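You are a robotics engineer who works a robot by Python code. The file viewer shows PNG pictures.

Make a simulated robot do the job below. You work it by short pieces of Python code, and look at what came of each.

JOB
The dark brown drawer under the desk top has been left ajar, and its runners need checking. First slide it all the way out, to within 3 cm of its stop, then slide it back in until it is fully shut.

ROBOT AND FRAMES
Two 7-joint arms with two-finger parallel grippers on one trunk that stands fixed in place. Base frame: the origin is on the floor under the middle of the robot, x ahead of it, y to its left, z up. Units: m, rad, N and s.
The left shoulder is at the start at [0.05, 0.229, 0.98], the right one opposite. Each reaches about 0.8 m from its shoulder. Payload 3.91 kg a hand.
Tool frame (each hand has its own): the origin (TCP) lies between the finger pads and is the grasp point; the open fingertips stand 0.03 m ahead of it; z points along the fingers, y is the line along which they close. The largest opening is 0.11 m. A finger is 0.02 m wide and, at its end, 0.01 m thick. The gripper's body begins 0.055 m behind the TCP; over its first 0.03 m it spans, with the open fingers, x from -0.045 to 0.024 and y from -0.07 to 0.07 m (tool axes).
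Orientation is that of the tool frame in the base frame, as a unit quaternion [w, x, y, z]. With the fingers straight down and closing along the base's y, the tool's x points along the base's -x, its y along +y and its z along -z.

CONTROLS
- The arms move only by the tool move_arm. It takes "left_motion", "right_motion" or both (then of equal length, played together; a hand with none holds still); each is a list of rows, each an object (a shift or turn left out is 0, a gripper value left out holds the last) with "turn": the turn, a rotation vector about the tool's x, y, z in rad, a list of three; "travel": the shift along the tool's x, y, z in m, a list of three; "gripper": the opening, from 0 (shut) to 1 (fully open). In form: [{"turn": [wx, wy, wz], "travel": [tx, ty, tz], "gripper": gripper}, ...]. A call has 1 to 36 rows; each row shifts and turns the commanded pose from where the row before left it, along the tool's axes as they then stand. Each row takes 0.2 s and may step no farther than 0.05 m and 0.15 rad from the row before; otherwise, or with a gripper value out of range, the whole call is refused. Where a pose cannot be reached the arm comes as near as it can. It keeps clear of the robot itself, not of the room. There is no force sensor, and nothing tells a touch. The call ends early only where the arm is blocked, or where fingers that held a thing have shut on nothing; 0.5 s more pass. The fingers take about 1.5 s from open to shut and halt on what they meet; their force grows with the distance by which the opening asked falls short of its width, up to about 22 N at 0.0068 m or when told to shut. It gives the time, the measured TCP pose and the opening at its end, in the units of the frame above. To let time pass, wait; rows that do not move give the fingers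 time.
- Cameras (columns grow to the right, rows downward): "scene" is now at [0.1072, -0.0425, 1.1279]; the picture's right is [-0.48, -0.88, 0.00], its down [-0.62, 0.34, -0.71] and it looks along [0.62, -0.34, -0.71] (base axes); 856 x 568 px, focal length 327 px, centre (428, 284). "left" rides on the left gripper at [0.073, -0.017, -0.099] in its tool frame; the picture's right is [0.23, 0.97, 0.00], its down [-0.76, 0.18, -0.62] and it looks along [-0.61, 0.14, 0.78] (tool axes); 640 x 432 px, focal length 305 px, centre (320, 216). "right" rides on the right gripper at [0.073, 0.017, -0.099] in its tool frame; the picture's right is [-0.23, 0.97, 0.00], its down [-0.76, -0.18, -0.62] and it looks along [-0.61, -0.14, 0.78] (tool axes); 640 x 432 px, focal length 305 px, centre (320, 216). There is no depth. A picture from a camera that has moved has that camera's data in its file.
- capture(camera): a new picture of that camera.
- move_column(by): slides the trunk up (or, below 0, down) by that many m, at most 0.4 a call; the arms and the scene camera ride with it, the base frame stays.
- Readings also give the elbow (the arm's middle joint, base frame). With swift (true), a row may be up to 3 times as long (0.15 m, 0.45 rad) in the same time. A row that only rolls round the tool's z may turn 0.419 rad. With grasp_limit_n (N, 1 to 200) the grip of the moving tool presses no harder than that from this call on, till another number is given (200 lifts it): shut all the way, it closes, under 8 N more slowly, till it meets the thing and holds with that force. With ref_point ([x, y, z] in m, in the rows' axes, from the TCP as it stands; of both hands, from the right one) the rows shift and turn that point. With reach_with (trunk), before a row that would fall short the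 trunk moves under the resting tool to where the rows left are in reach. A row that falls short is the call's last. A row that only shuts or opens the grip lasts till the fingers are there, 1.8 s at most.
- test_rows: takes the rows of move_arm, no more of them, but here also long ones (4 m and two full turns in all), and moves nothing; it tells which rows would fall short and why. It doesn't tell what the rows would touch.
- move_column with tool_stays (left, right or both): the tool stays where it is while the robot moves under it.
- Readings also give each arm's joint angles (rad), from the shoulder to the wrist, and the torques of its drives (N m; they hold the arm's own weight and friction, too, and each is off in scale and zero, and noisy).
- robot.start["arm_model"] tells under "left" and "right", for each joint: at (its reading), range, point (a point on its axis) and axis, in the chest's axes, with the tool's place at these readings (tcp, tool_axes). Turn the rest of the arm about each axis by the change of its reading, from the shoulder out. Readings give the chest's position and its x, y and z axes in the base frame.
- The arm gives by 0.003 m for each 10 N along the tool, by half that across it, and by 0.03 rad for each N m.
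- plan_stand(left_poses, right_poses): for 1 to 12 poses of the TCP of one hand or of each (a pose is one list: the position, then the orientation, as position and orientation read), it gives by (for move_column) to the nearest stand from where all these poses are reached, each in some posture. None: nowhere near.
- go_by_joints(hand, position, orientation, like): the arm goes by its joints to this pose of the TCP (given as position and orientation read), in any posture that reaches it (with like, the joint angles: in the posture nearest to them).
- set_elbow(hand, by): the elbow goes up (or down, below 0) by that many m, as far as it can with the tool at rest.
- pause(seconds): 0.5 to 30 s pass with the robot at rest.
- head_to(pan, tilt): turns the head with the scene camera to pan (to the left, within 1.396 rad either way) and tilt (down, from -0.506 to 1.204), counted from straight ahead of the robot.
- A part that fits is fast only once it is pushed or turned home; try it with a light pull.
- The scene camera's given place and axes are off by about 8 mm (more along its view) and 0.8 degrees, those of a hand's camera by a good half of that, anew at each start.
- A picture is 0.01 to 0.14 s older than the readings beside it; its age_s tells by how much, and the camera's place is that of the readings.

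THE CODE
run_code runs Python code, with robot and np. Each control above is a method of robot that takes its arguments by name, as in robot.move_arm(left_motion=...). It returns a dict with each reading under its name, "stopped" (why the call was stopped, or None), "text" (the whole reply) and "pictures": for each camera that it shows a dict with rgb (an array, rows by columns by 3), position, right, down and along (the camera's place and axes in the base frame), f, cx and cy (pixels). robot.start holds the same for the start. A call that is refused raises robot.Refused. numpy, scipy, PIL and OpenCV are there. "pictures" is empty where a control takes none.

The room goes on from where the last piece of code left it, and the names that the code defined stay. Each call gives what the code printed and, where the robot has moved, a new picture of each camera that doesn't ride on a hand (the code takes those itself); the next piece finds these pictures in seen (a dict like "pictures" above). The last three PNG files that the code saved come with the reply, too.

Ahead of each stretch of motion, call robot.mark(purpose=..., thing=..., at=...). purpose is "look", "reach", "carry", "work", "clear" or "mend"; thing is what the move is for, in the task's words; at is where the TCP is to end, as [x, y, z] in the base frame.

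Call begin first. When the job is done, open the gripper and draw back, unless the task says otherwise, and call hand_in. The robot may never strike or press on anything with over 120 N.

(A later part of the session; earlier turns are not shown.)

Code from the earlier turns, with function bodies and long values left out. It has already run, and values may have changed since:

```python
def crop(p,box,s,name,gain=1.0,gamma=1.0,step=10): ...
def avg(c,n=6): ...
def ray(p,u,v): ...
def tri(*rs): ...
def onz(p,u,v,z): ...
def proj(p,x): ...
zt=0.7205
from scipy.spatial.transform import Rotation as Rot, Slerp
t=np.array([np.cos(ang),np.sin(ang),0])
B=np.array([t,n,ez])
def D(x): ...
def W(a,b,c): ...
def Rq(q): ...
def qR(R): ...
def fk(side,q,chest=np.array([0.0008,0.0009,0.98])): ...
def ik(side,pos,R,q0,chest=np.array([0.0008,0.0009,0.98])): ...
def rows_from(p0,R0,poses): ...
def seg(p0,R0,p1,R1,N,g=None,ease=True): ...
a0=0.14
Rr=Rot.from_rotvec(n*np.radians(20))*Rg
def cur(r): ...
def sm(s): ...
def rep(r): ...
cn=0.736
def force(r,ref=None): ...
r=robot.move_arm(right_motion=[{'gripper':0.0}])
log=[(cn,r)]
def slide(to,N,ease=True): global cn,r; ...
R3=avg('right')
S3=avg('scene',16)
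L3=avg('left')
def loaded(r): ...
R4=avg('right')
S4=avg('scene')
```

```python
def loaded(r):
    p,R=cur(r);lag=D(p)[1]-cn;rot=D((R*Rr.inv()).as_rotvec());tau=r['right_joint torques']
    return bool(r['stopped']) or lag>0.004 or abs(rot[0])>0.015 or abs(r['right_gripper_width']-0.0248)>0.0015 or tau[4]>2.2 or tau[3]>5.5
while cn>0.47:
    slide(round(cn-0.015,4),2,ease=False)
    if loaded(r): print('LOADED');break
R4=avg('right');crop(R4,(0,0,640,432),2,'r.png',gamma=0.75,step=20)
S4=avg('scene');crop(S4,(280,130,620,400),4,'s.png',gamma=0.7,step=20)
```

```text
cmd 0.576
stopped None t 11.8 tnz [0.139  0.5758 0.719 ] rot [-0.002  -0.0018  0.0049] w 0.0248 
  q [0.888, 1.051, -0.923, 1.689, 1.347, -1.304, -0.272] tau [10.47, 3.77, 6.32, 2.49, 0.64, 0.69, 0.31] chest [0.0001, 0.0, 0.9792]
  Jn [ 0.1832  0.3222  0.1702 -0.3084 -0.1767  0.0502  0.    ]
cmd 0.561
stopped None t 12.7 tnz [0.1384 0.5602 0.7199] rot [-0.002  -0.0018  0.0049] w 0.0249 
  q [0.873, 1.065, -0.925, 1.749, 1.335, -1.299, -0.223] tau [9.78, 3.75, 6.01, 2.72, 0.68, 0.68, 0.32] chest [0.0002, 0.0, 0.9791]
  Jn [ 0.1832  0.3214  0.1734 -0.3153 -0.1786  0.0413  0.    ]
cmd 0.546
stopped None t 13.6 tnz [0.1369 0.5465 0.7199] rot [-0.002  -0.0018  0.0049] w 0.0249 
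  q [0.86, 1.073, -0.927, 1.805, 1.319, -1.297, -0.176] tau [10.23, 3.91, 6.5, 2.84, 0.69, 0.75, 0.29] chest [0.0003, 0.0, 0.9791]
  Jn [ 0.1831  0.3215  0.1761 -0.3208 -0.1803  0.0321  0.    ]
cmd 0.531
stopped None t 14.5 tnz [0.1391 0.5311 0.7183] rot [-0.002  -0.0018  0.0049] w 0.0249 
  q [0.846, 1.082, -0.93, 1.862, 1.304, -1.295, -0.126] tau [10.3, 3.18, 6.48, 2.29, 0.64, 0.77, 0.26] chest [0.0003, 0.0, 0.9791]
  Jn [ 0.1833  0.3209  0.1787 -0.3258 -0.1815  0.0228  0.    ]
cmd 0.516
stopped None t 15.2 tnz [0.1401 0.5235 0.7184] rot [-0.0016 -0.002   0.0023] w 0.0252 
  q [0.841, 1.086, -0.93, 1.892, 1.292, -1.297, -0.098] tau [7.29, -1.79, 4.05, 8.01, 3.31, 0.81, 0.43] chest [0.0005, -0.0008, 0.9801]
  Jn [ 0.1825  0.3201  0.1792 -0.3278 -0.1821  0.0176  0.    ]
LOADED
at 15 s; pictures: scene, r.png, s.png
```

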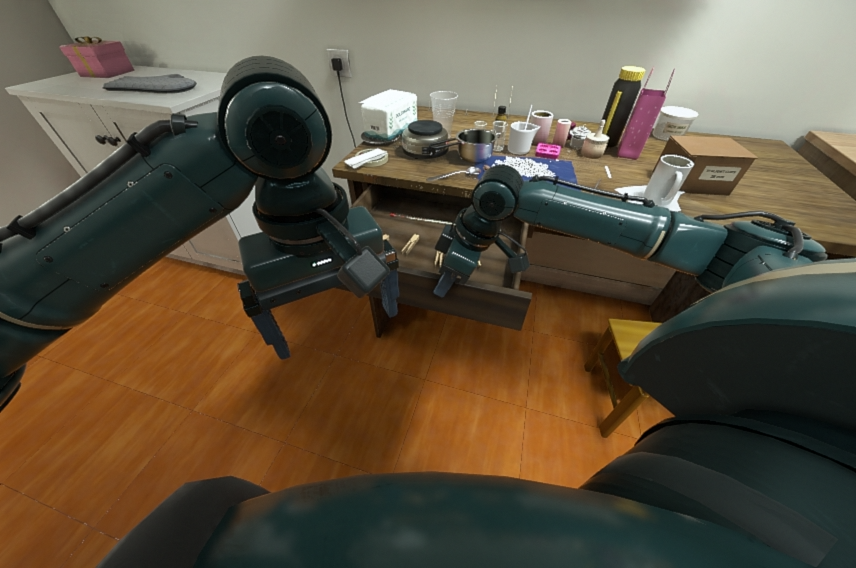

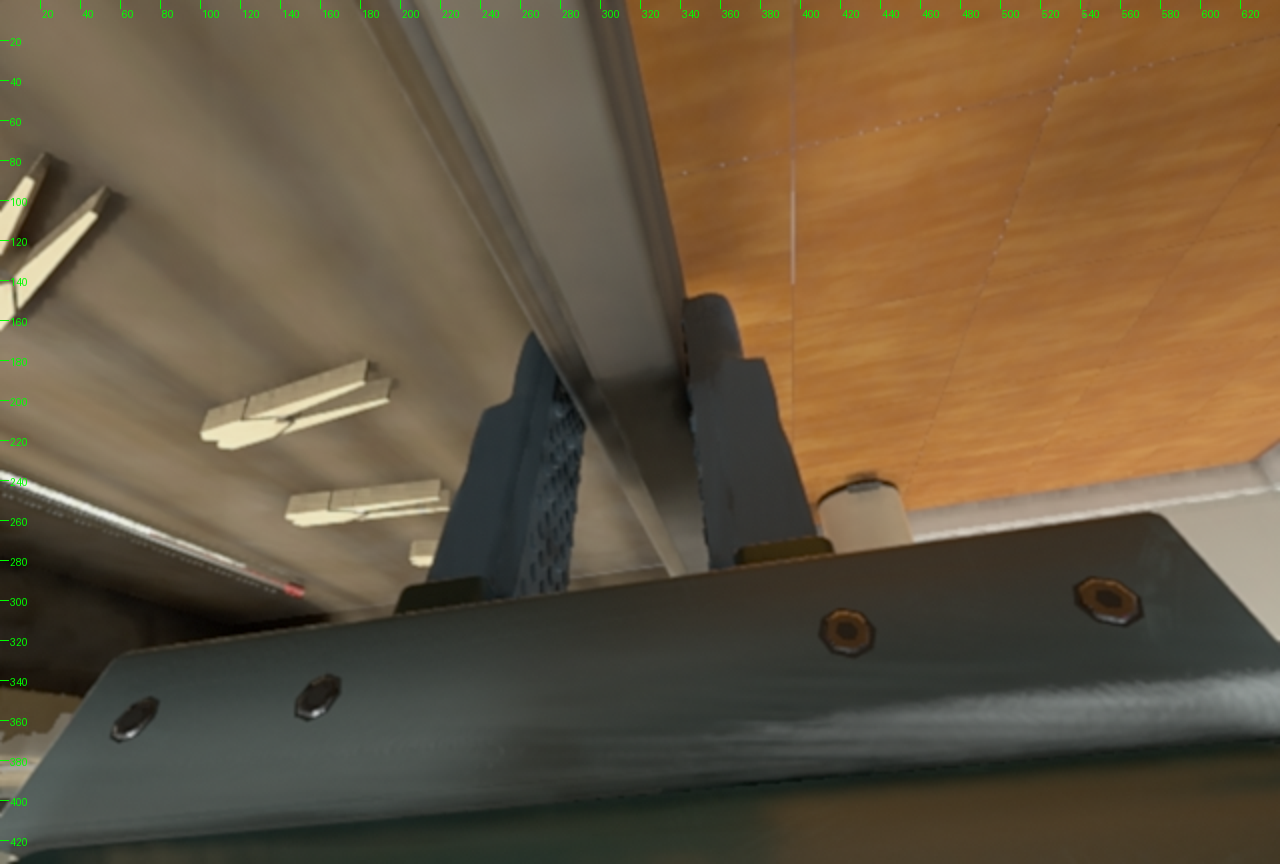

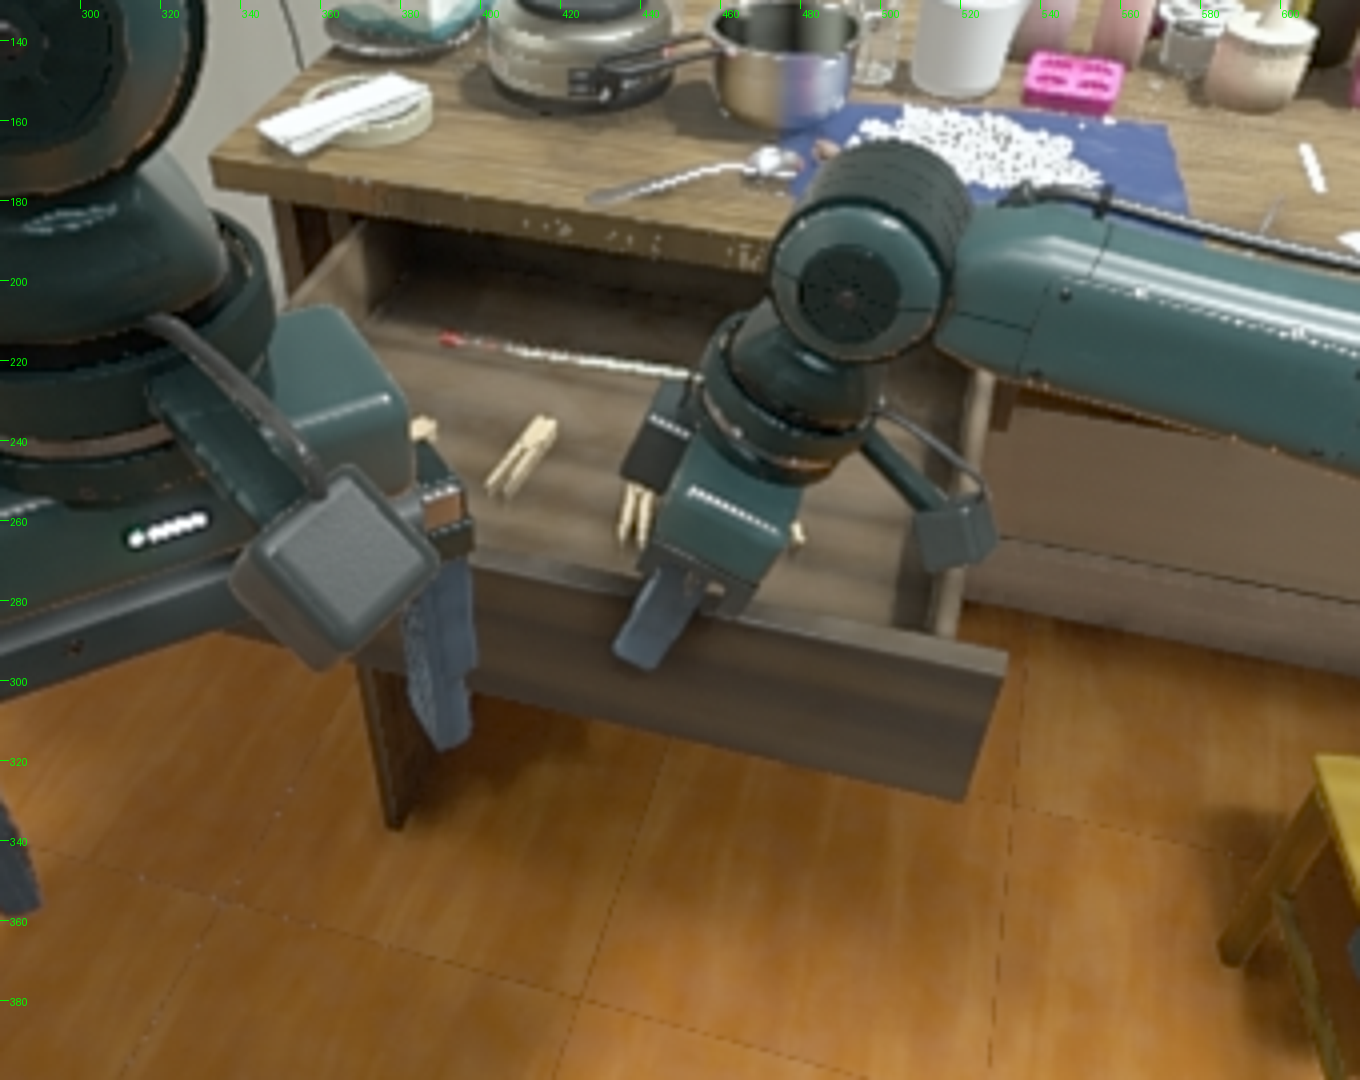

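```python
S4=avg('scene',12)
slide(round(cn-0.006,4),2,ease=False)
S5=avg('scene',12);crop(S5,(350,170,550,340),7,'s.png',gamma=0.5,gain=1.3,step=10)
print(D(onz(S5,380,197,.64)),D(onz(S5,531,298,zt)))
for c_,r_ in log[-4:]: print(c_,D(fk('right',r_['right_joint angles'],np.array(r_['chest position']))[0]))
```

```text
cmd 0.51
stopped None t 15.9 tnz [0.1401 0.5231 0.7182] rot [-0.017   0.0002 -0.0023] w 0.0252 
  q [0.838, 1.089, -0.93, 1.908, 1.271, -1.292, -0.08] tau [4.98, -4.52, 1.66, 11.95, 5.82, -0.05, 0.49] chest [0.0014, -0.0012, 0.9799]
  Jn [ 0.1819  0.3199  0.1796 -0.3297 -0.1821  0.0141  0.    ]
[0.4189 0.8695 0.64  ] [-0.0124  0.5138  0.7205]
0.546 [0.1394 0.5462 0.7183]
0.531 [0.1391 0.5304 0.718 ]
0.516 [0.1386 0.5238 0.7202]
0.51 [0.1393 0.5237 0.7208]
at 16 s; pictures: scene, s.png
```

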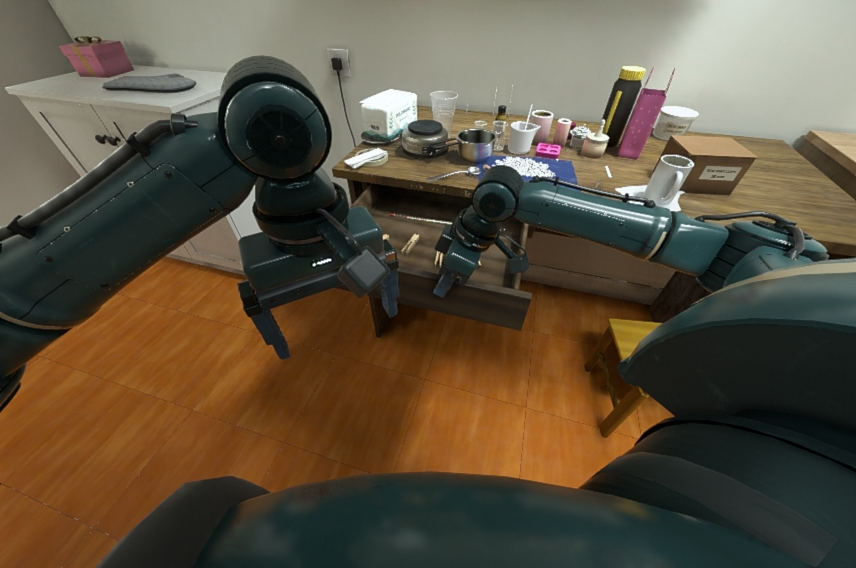

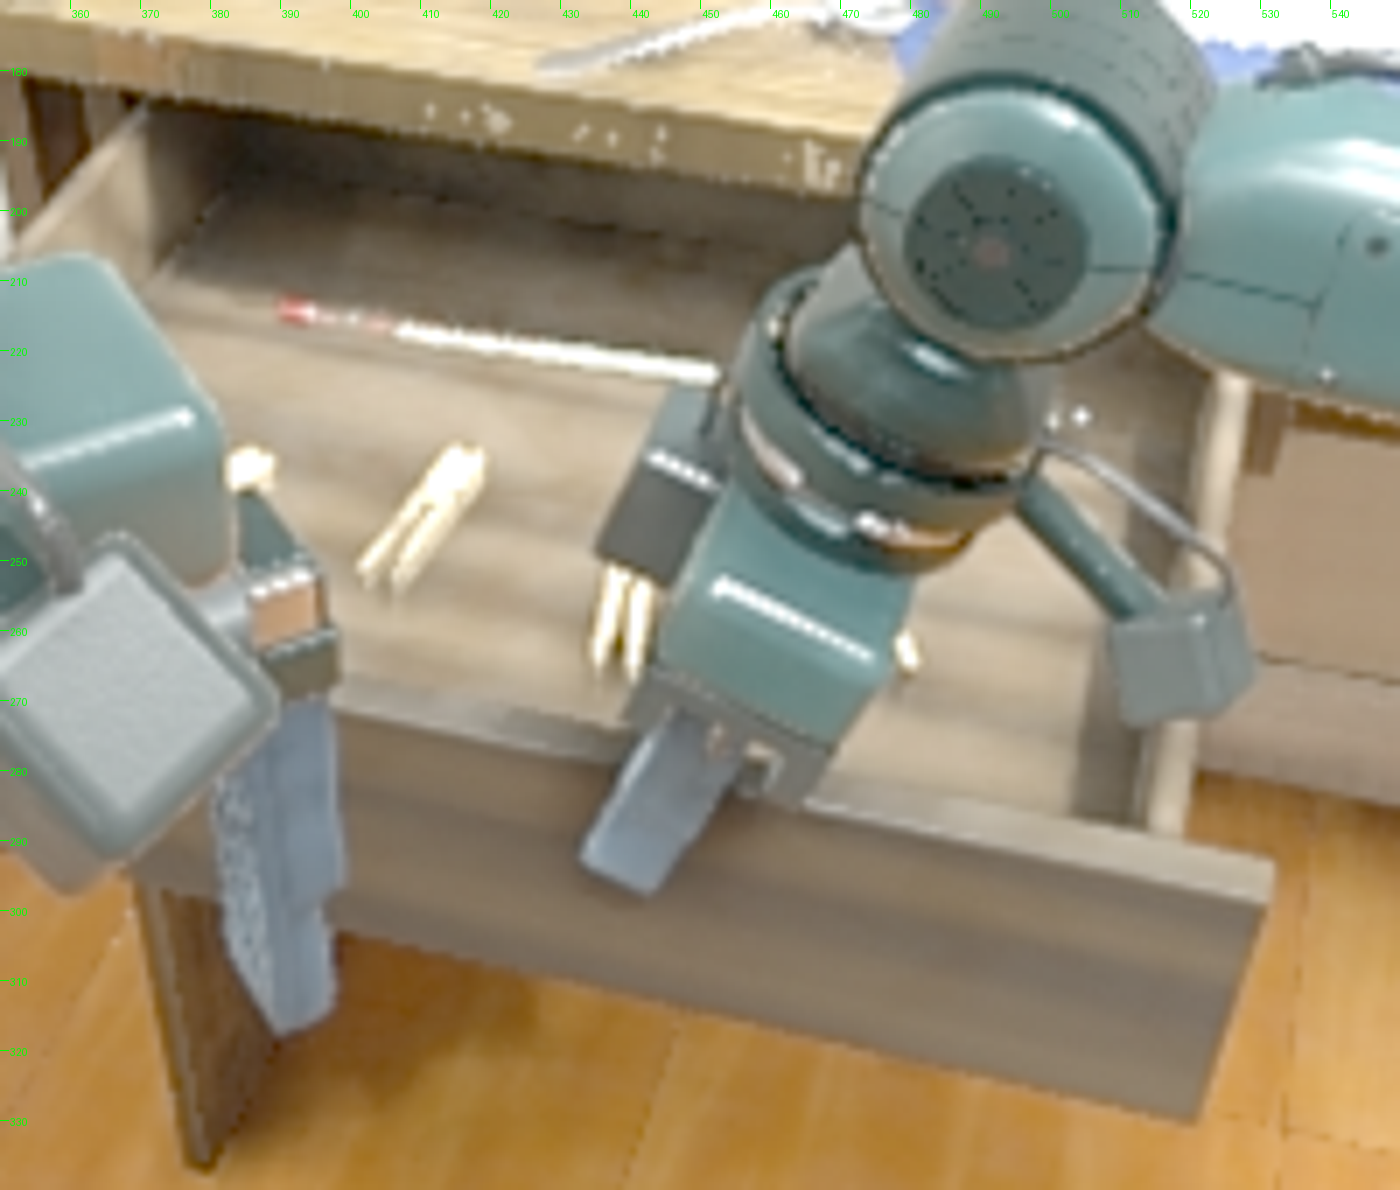

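```python
slide(0.72,14)
from scipy.interpolate import PchipInterpolator
# t, n, z, tilt
K=np.array([[0,.14,.72,.72,0],[3,.14,.718,.768,0],[7,.148,.665,.775,24],[10,.156,.64,.735,44],[13,.16,.645,.697,55],[15,.16,.668,.693,55]])
ip=PchipInterpolator(K[:,0],K[:,1:])
def pose(v): return W(*v[:3]),Rot.from_rotvec(-t*np.radians(v[3]))*Rr
ps=[pose(ip(i))+((0.5 if i<5 else 0.0),) for i in range(1,16)]
Rp=ps[-1][1]
def pts(w):
    o=[]
    for s in (-1,1):
        for x in(-.01,.01):
            for z in np.linspace(-.055,.03,12):
                for y in (0,.01 if z>.012 else .02): o.append([x,s*(w/2+y),z])
    for x in (-.045,.024):
        for y in np.linspace(-.07,.07,9):
            for z in (-.055,-.085): o.append([x,y,z])
    for d in np.r_[np.eye(3),-np.eye(3)]: o.append(np.array([.08,.017,-.11])+.03*d)
    return np.array(o)
def boxd(P,lo,hi): return np.linalg.norm(np.maximum(np.maximum(lo-P,P-hi),0),axis=1).min()
q=np.array(r['right_joint angles'])
for i,(p_,R__,g) in enumerate(ps):
    P_=(B@(R__.apply(pts(0.055 if i<11 else 0))+p_).T).T
    q,e=ik('right',p_,R__,q)
    print(i+1,D(p_).round(3),'panel',round(boxd(P_,np.array([-.02,.7075,.625]),np.array([.45,.7325,.723])),3),'desk',round(boxd(P_,np.array([-1,.797,.722]),np.array([.5,1.3,.752])),3),q.round(2))
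print(robot.test_rows(right_motion=rows_from(W(a0,cn,.72),Rr,ps+seg(ps[-1][0],Rp,W(.16,.80,.693),Rp,8)))['text'])
R6=avg('right');crop(R6,(0,0,640,432),2,'r.png',gamma=0.75,step=20)
```

```text
cmd 0.72
stopped None t 19.0 tnz [0.1408 0.718  0.7186] rot [ 0.002  -0.0023  0.0075] w 0.0248 
  q [1.115, 0.805, -0.915, 0.918, 1.382, -1.377, -0.803] tau [15.32, 6.15, 5.67, 1.21, -0.28, 0.78, 0.24] chest [-0.0, -0.0002, 0.9795]
  Jn [ 0.1832  0.3192  0.0971 -0.1833 -0.1301  0.1361  0.    ]
1 [0.14  0.72  0.742] panel 0.015 desk 0.03 [ 1.15  0.82 -0.91  0.94  1.38 -1.42 -0.78]
2 [0.14  0.719 0.759] panel 0.015 desk 0.03 [ 1.17  0.83 -0.91  0.96  1.38 -1.45 -0.76]
3 [0.14  0.718 0.768] panel 0.019 desk 0.032 [ 1.19  0.83 -0.91  0.97  1.38 -1.47 -0.75]
4 [0.141 0.711 0.771] panel 0.019 desk 0.04 [ 1.16  0.87 -0.91  1.08  1.36 -1.44 -0.69]
5 [0.143 0.696 0.773] panel 0.023 desk 0.056 [ 1.11  0.94 -0.92  1.28  1.29 -1.37 -0.58]
6 [0.145 0.679 0.775] panel 0.029 desk 0.073 [ 1.06  1.   -0.93  1.48  1.17 -1.3  -0.45]
7 [0.148 0.665 0.775] panel 0.035 desk 0.085 [ 1.02  1.04 -0.95  1.63  1.02 -1.26 -0.34]
8 [0.151 0.654 0.768] panel 0.034 desk 0.095 [ 0.98  1.05 -0.98  1.74  0.85 -1.22 -0.23]
9 [0.154 0.644 0.751] panel 0.03 desk 0.104 [ 0.91  1.05 -1.01  1.81  0.64 -1.19 -0.12]
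10 [0.156 0.64  0.735] panel 0.024 desk 0.108 [ 0.86  1.04 -1.05  1.84  0.46 -1.17 -0.04]
11 [0.158 0.641 0.72 ] panel 0.019 desk 0.108 [ 0.82  1.01 -1.07  1.83  0.3  -1.15  0.02]
12 [0.159 0.642 0.705] panel 0.034 desk 0.126 [ 0.78  0.99 -1.1   1.81  0.16 -1.13  0.08]
13 [0.16  0.645 0.697] panel 0.031 desk 0.125 [ 0.76  0.98 -1.11  1.79  0.1  -1.11  0.1 ]
14 [0.16  0.653 0.694] panel 0.022 desk 0.118 [ 0.76  0.97 -1.11  1.75  0.11 -1.09  0.09]
15 [0.16  0.668 0.693] panel 0.008 desk 0.105 [ 0.78  0.97 -1.11  1.7   0.12 -1.04  0.07]
every row is in reach
at 19 s; pictures: scene, r.png
```

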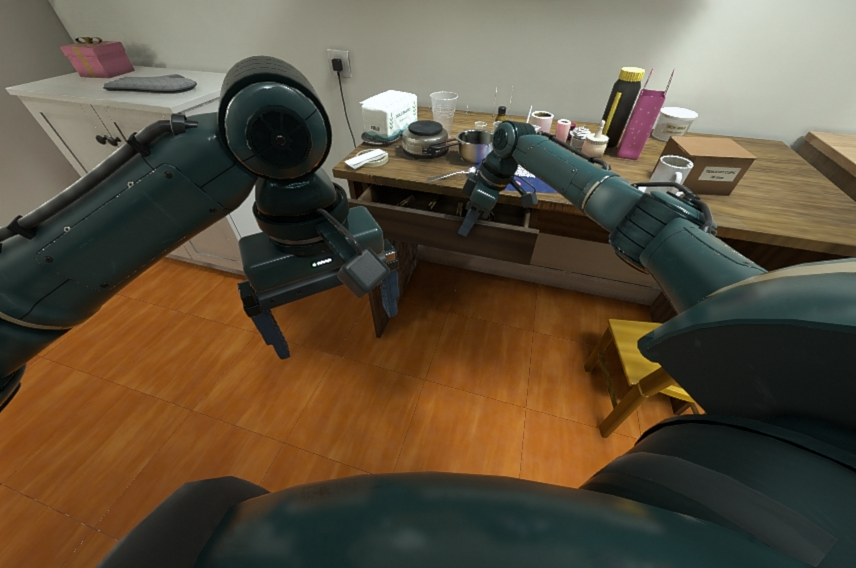

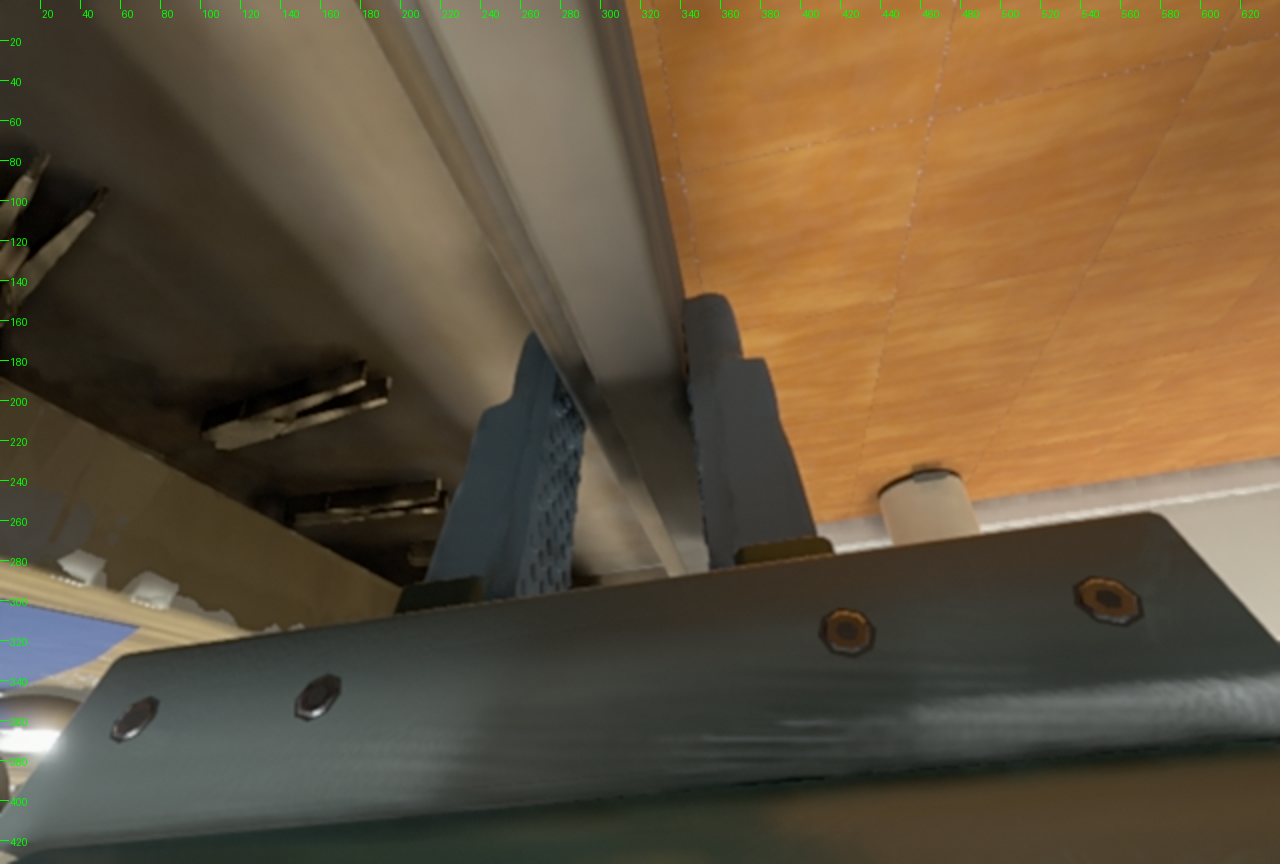

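```python
robot.mark(purpose='clear',thing='dark brown drawer',at=[float(v) for v in W(a0,cn,.72)])
r=robot.move_arm(right_motion=[{'gripper':0.5}]);rep(r)
robot.mark(purpose='reach',thing='dark brown drawer',at=[float(v) for v in ps[-1][0]])
r=robot.move_arm(right_motion=rows_from(W(a0,cn,.72),Rr,ps));rep(r)
print(D((cur(r)[1]*Rp.inv()).as_rotvec()))
R7=avg('right');crop(R7,(0,0,640,432),2,'r.png',gamma=0.75,step=20)
S7=avg('scene');crop(S7,(320,130,620,330),4,'s.png',gamma=0.7,step=20)
```

```text
stopped None t 19.8 tnz [0.1401 0.7201 0.7206] rot [ 0.001  -0.0013 -0.0018] w 0.055 
  q [1.115, 0.806, -0.915, 0.918, 1.381, -1.375, -0.796] tau [13.14, 4.39, 4.52, 2.12, 0.27, 0.37, 0.12] chest [-0.0001, -0.0003, 0.9795]
stopped None t 23.3 tnz [0.1606 0.6682 0.6943] rot [-0.9618 -0.0005  0.001 ] w 0.0 
  q [0.81, 0.972, -1.147, 1.7, 0.127, -1.042, 0.093] tau [10.68, 5.34, 6.21, 1.48, -0.62, 0.25, 0.0] chest [-0.0001, -0.0003, 0.9792]
[-0.0019 -0.0009  0.0007]
at 23 s; pictures: scene, r.png, s.png
```

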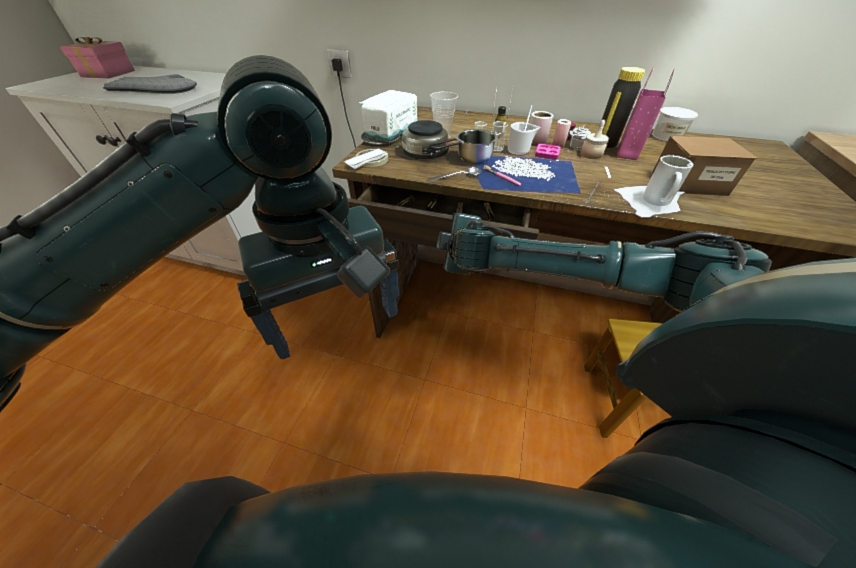

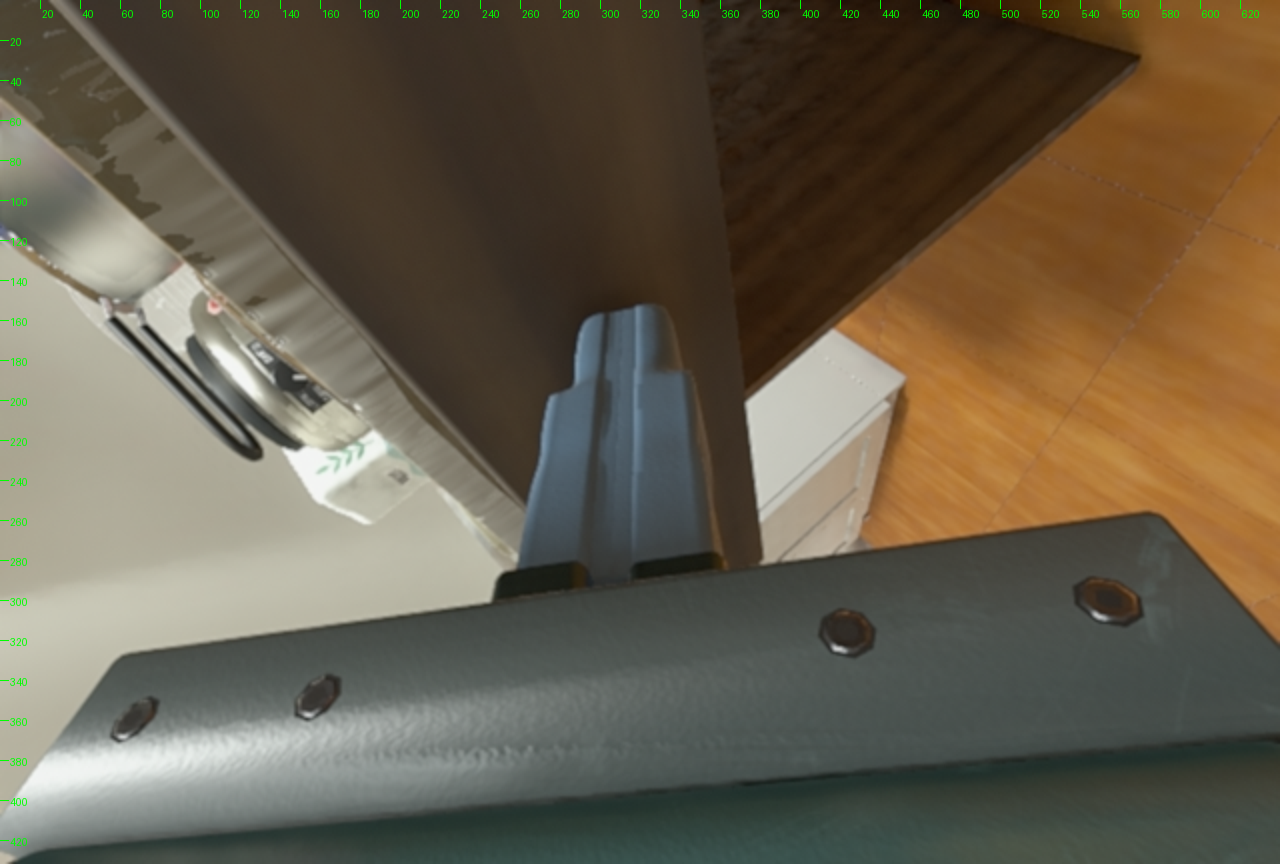

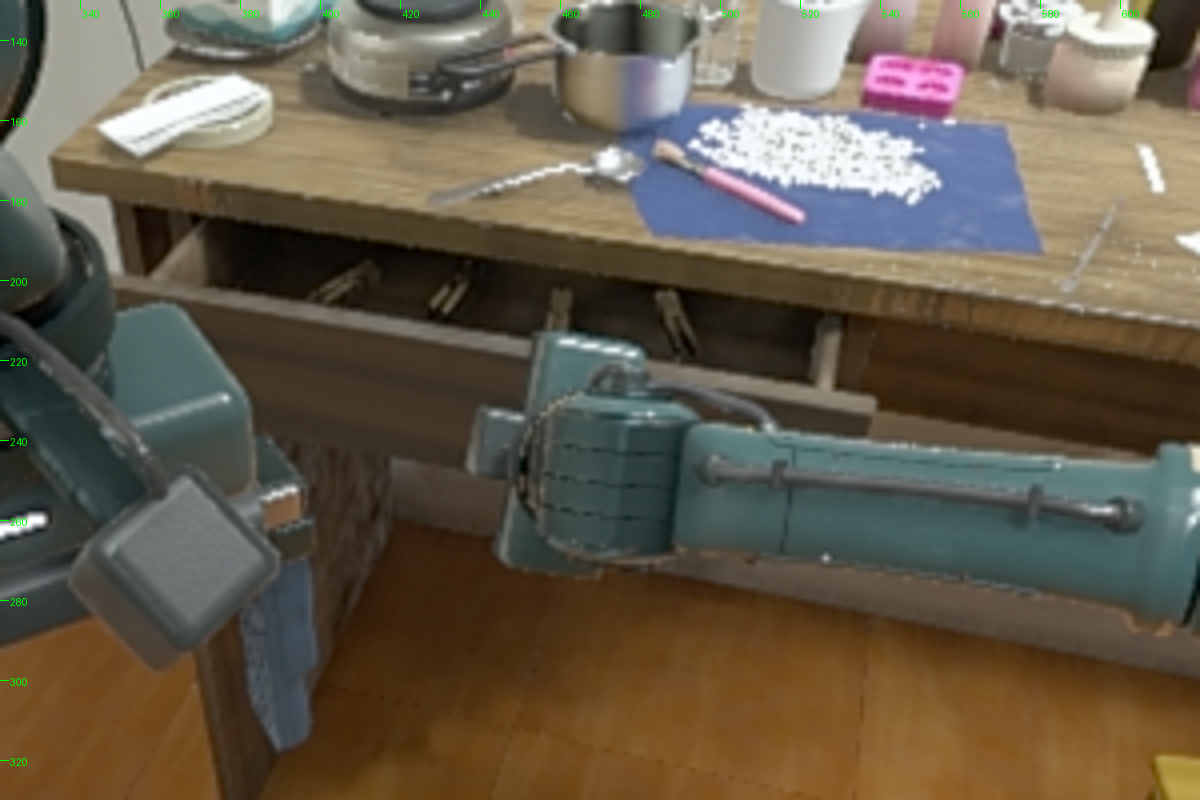

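```python
pn=0.668
def push(to,N,ease=True):
    global pn,r
    robot.mark(purpose='work',thing='dark brown drawer',at=[float(v) for v in W(.16,to,.693)])
    r=robot.move_arm(right_motion=rows_from(W(.16,pn,.693),Rp,seg(W(.16,pn,.693),Rp,W(.16,to,.693),Rp,N,ease=ease)))
    pn=to;print('cmd',pn);rep(r);print('  Jn',force(r)[1],'fk',D(fk('right',r['right_joint angles'],np.array(r['chest position']))[0]))
tau00=np.array(r['right_joint torques'])
push(0.768,10)
tau0=np.array(r['right_joint torques'])
if not r['stopped'] and pn-D(cur(r)[0])[1]<0.004:
  for k in range(3):
    push(round(pn+0.008,4),2,False)
    J=force(r)[1];F=J@(np.array(r['right_joint torques'])-tau0)/(J@J);print('F',F)
    if F>10 or r['stopped']: break
R8=avg('right');crop(R8,(0,0,640,432),2,'r.png',gamma=0.75,step=20)
S8=avg('scene');crop(S8,(320,130,620,330),4,'s.png',gamma=0.7,step=20)
```

```text
cmd 0.768
stopped None t 25.5 tnz [0.1607 0.7598 0.6929] rot [-0.954   0.0019  0.0073] w 0.0 
  q [0.915, 0.895, -1.136, 1.316, 0.279, -0.775, -0.106] tau [16.36, 9.24, 8.68, -2.54, -1.97, 0.31, -0.06] chest [-0.001, -0.0003, 0.9798]
  Jn [ 0.2021  0.3517  0.1652 -0.3044 -0.0806 -0.0417  0.    ] fk [0.1599 0.7607 0.6919]
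at 25 s; pictures: scene, r.png, s.png
```

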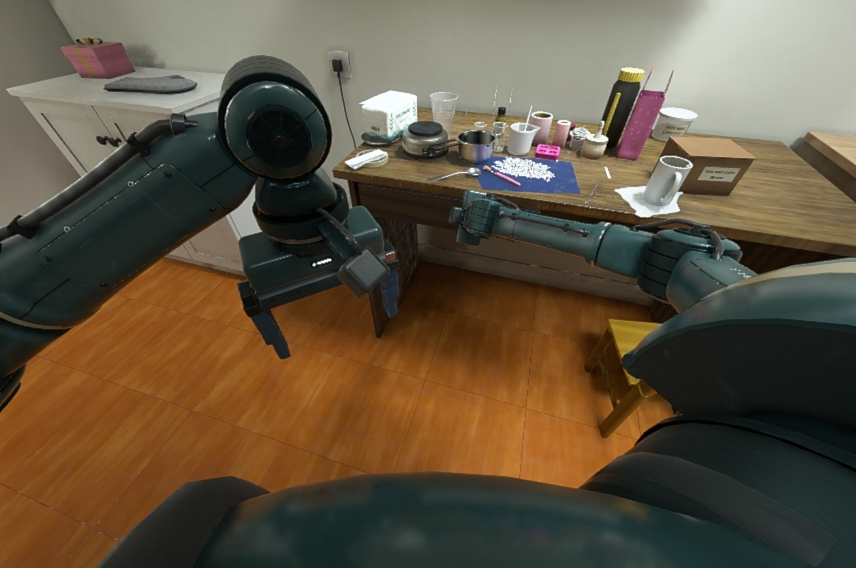

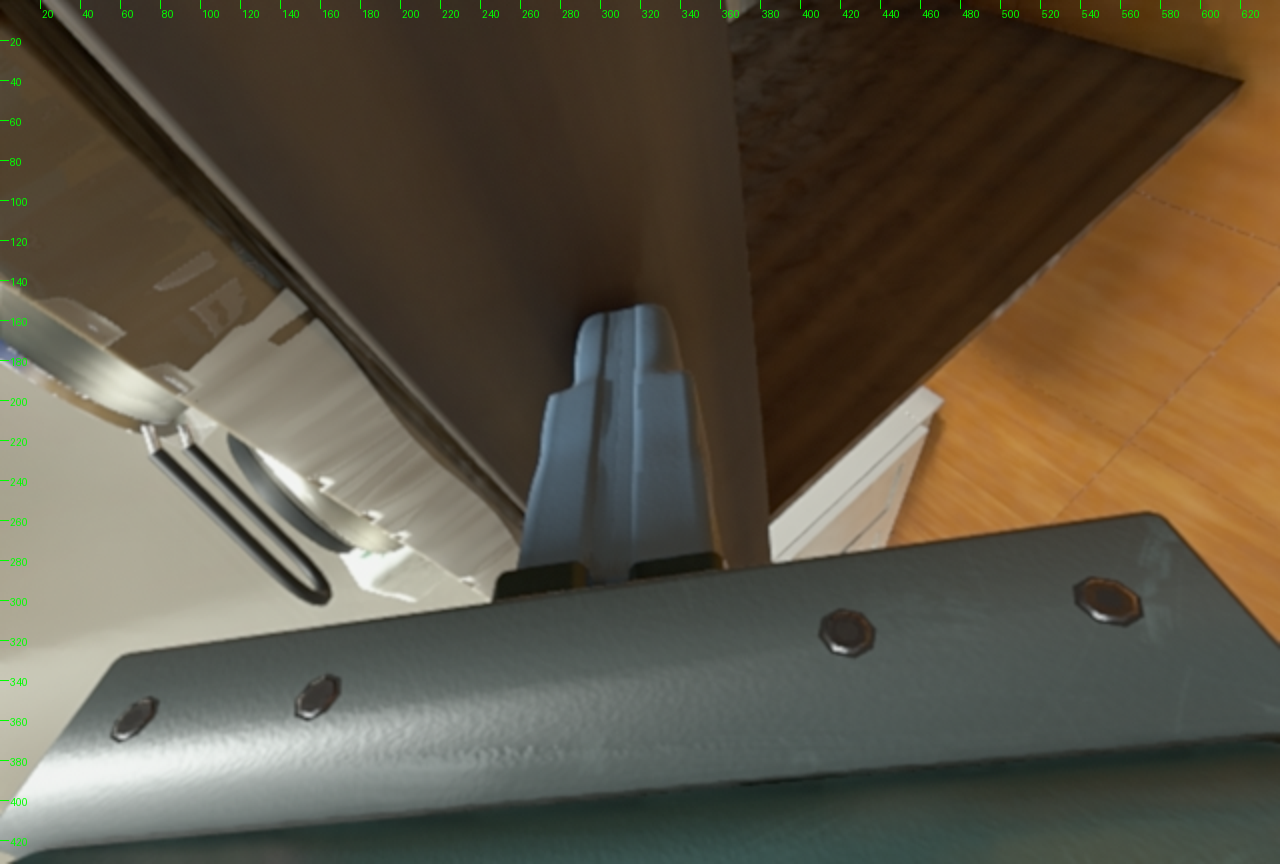

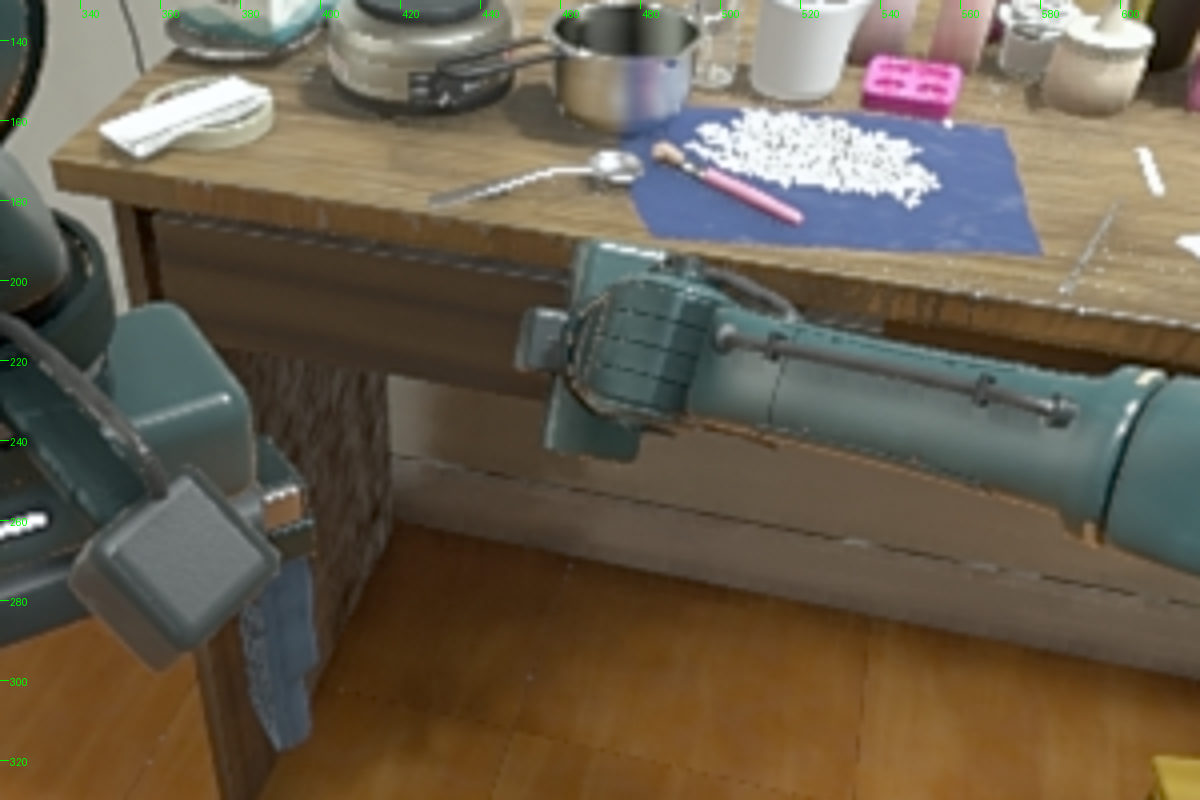

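```python
push(0.775,2,False)
J=force(r)[1];print('F',J@(np.array(r['right_joint torques'])-tau00)/(J@J))
R9=avg('right');crop(R9,(0,0,640,432),2,'r.png',gamma=0.6,step=20)
S9=avg('scene',12);crop(S9,(335,160,475,245),10,'s.png',gamma=0.6,step=10)
```

```text
cmd 0.775
stopped None t 26.1 tnz [0.1608 0.7601 0.6932] rot [-0.9466  0.0019  0.0031] w 0.0 
  q [0.92, 0.894, -1.136, 1.309, 0.295, -0.775, -0.119] tau [19.07, 10.73, 10.33, -5.38, -2.98, 0.69, -0.15] chest [-0.0005, 0.0005, 0.9797]
  Jn [ 0.2019  0.3512  0.1638 -0.3032 -0.0817 -0.0395  0.    ] fk [0.1604 0.7619 0.6922]
F 22.386810532056273
at 26 s; pictures: scene, r.png, s.png
```

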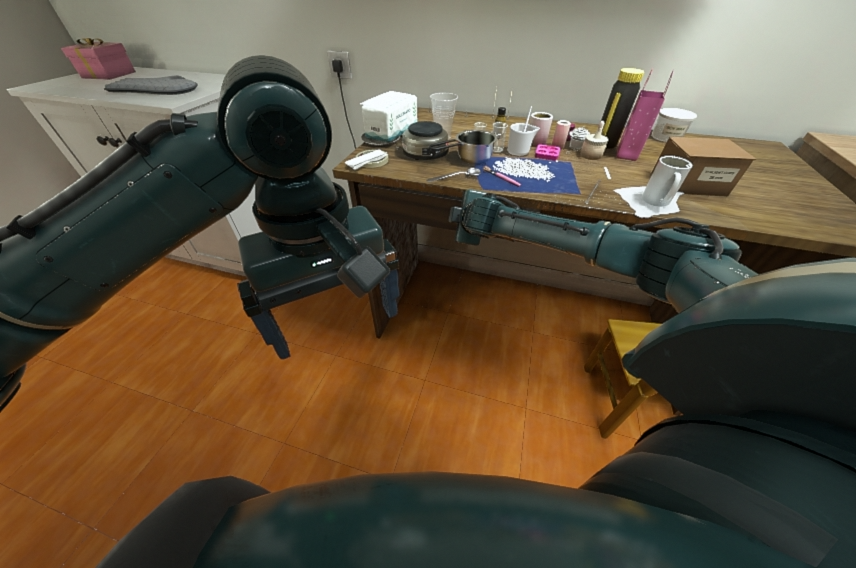

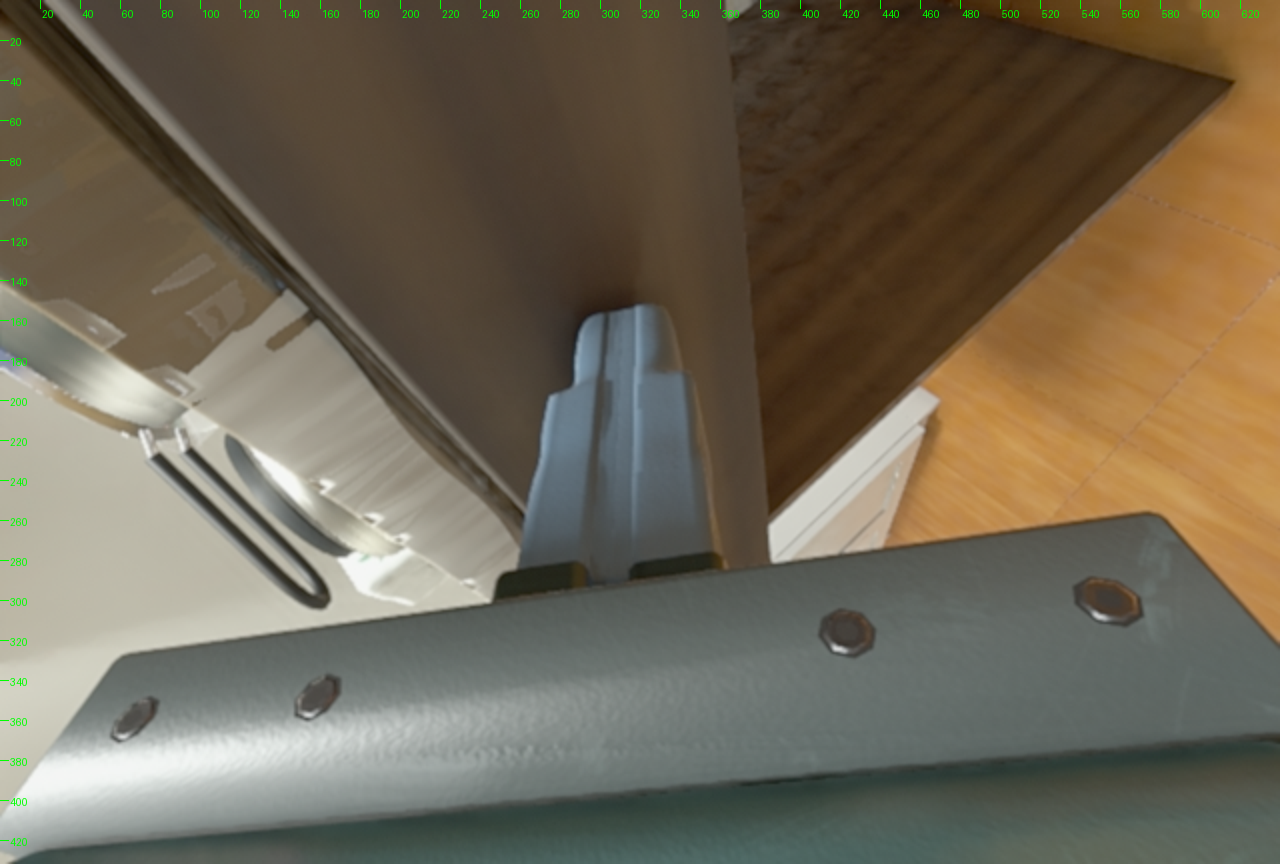

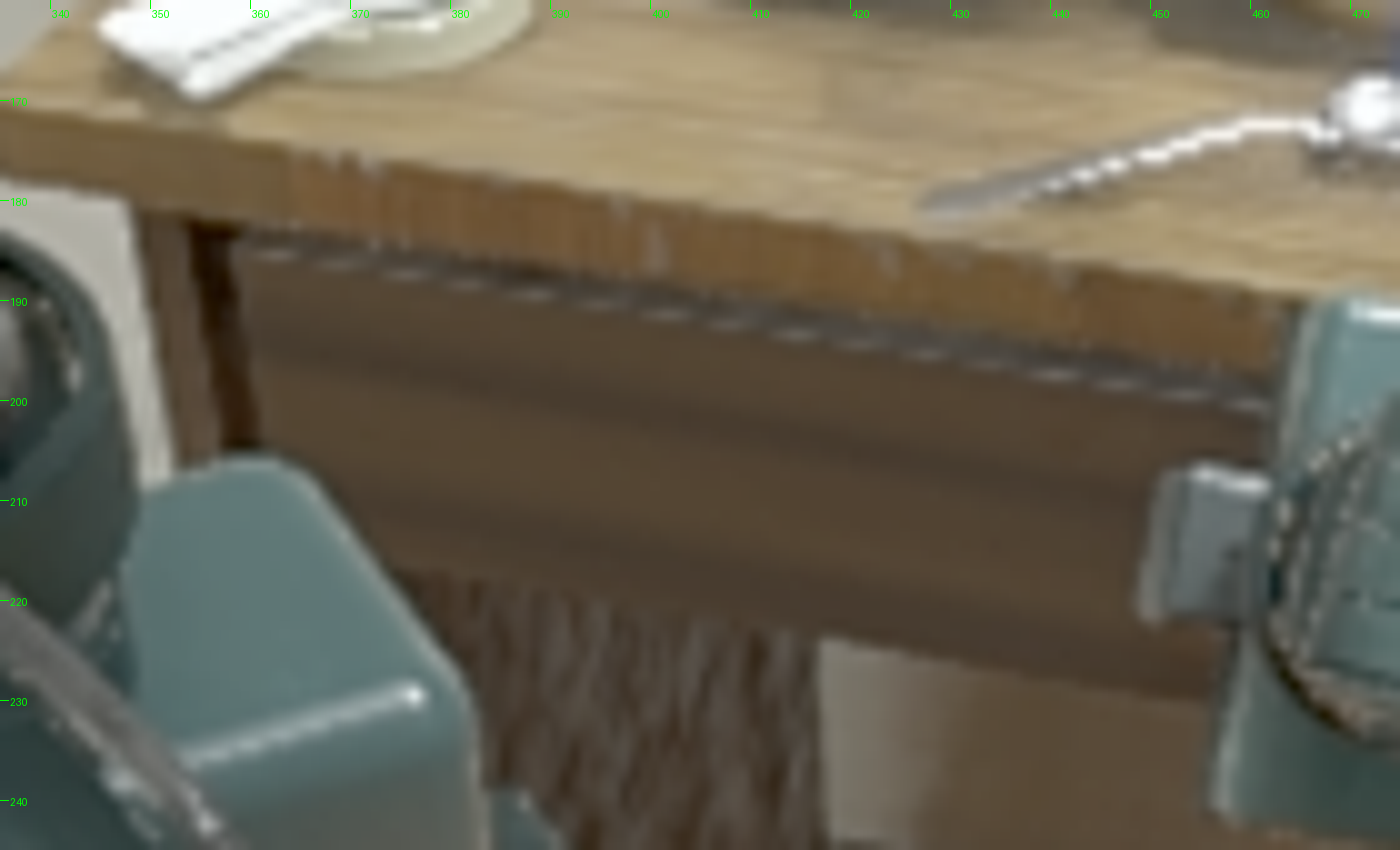

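```python
K=np.array([[0,.16,pn,.693,55],[3,.155,.735,.696,55],[7,.08,.66,.725,48],[11,-.02,.615,.757,41],[13,-.04,.61,.76,40]])
ip=PchipInterpolator(K[:,0],K[:,1:])
ps=[pose(ip(i))+((0.0 if i<5 else 1.0),) for i in range(1,14)]
q=np.array(r['right_joint angles'])
for p_,R__,g in ps:
    q,e=ik('right',p_,R__,q)
print(q,D(fk('right',q)[2][3]))
rows=rows_from(W(.16,pn,.693),Rp,ps)
tr=robot.test_rows(right_motion=rows)['text'];print(tr)
if 'every row' in tr:
    robot.mark(purpose='clear',thing='dark brown drawer',at=[float(v) for v in ps[-1][0]])
    r=robot.move_arm(right_motion=rows);rep(r)
    R10=avg('right',12);crop(R10,(0,0,640,432),2,'r.png',gamma=0.7,step=20)
    u,v=proj(R10,W(-.012,.81,.675)).astype(int);print(u,v)
    crop(R10,(max(u-70,0),max(v-60,0),u+70,v+60),8,'r2.png',gamma=0.55,gain=1.2)
    S10=avg('scene');crop(S10,(320,130,620,330),4,'s.png',gamma=0.7,step=20)
```

```text
[ 0.7385  1.7947 -1.1618  2.2123  0.638  -0.7119  0.0936] [-0.3593  0.3962  1.023 ]
every row is in reach
stopped None t 29.0 tnz [-0.041   0.61    0.7601] rot [-0.7014 -0.0032 -0.003 ] w 0.1101 
  q [0.742, 1.791, -1.164, 2.215, 0.632, -0.721, 0.098] tau [3.49, 7.71, 5.44, -0.45, -0.34, 0.25, 0.03] chest [0.001, 0.0, 0.9802]
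201 60
at 29 s; pictures: scene, r.png, r2.png, s.png
```

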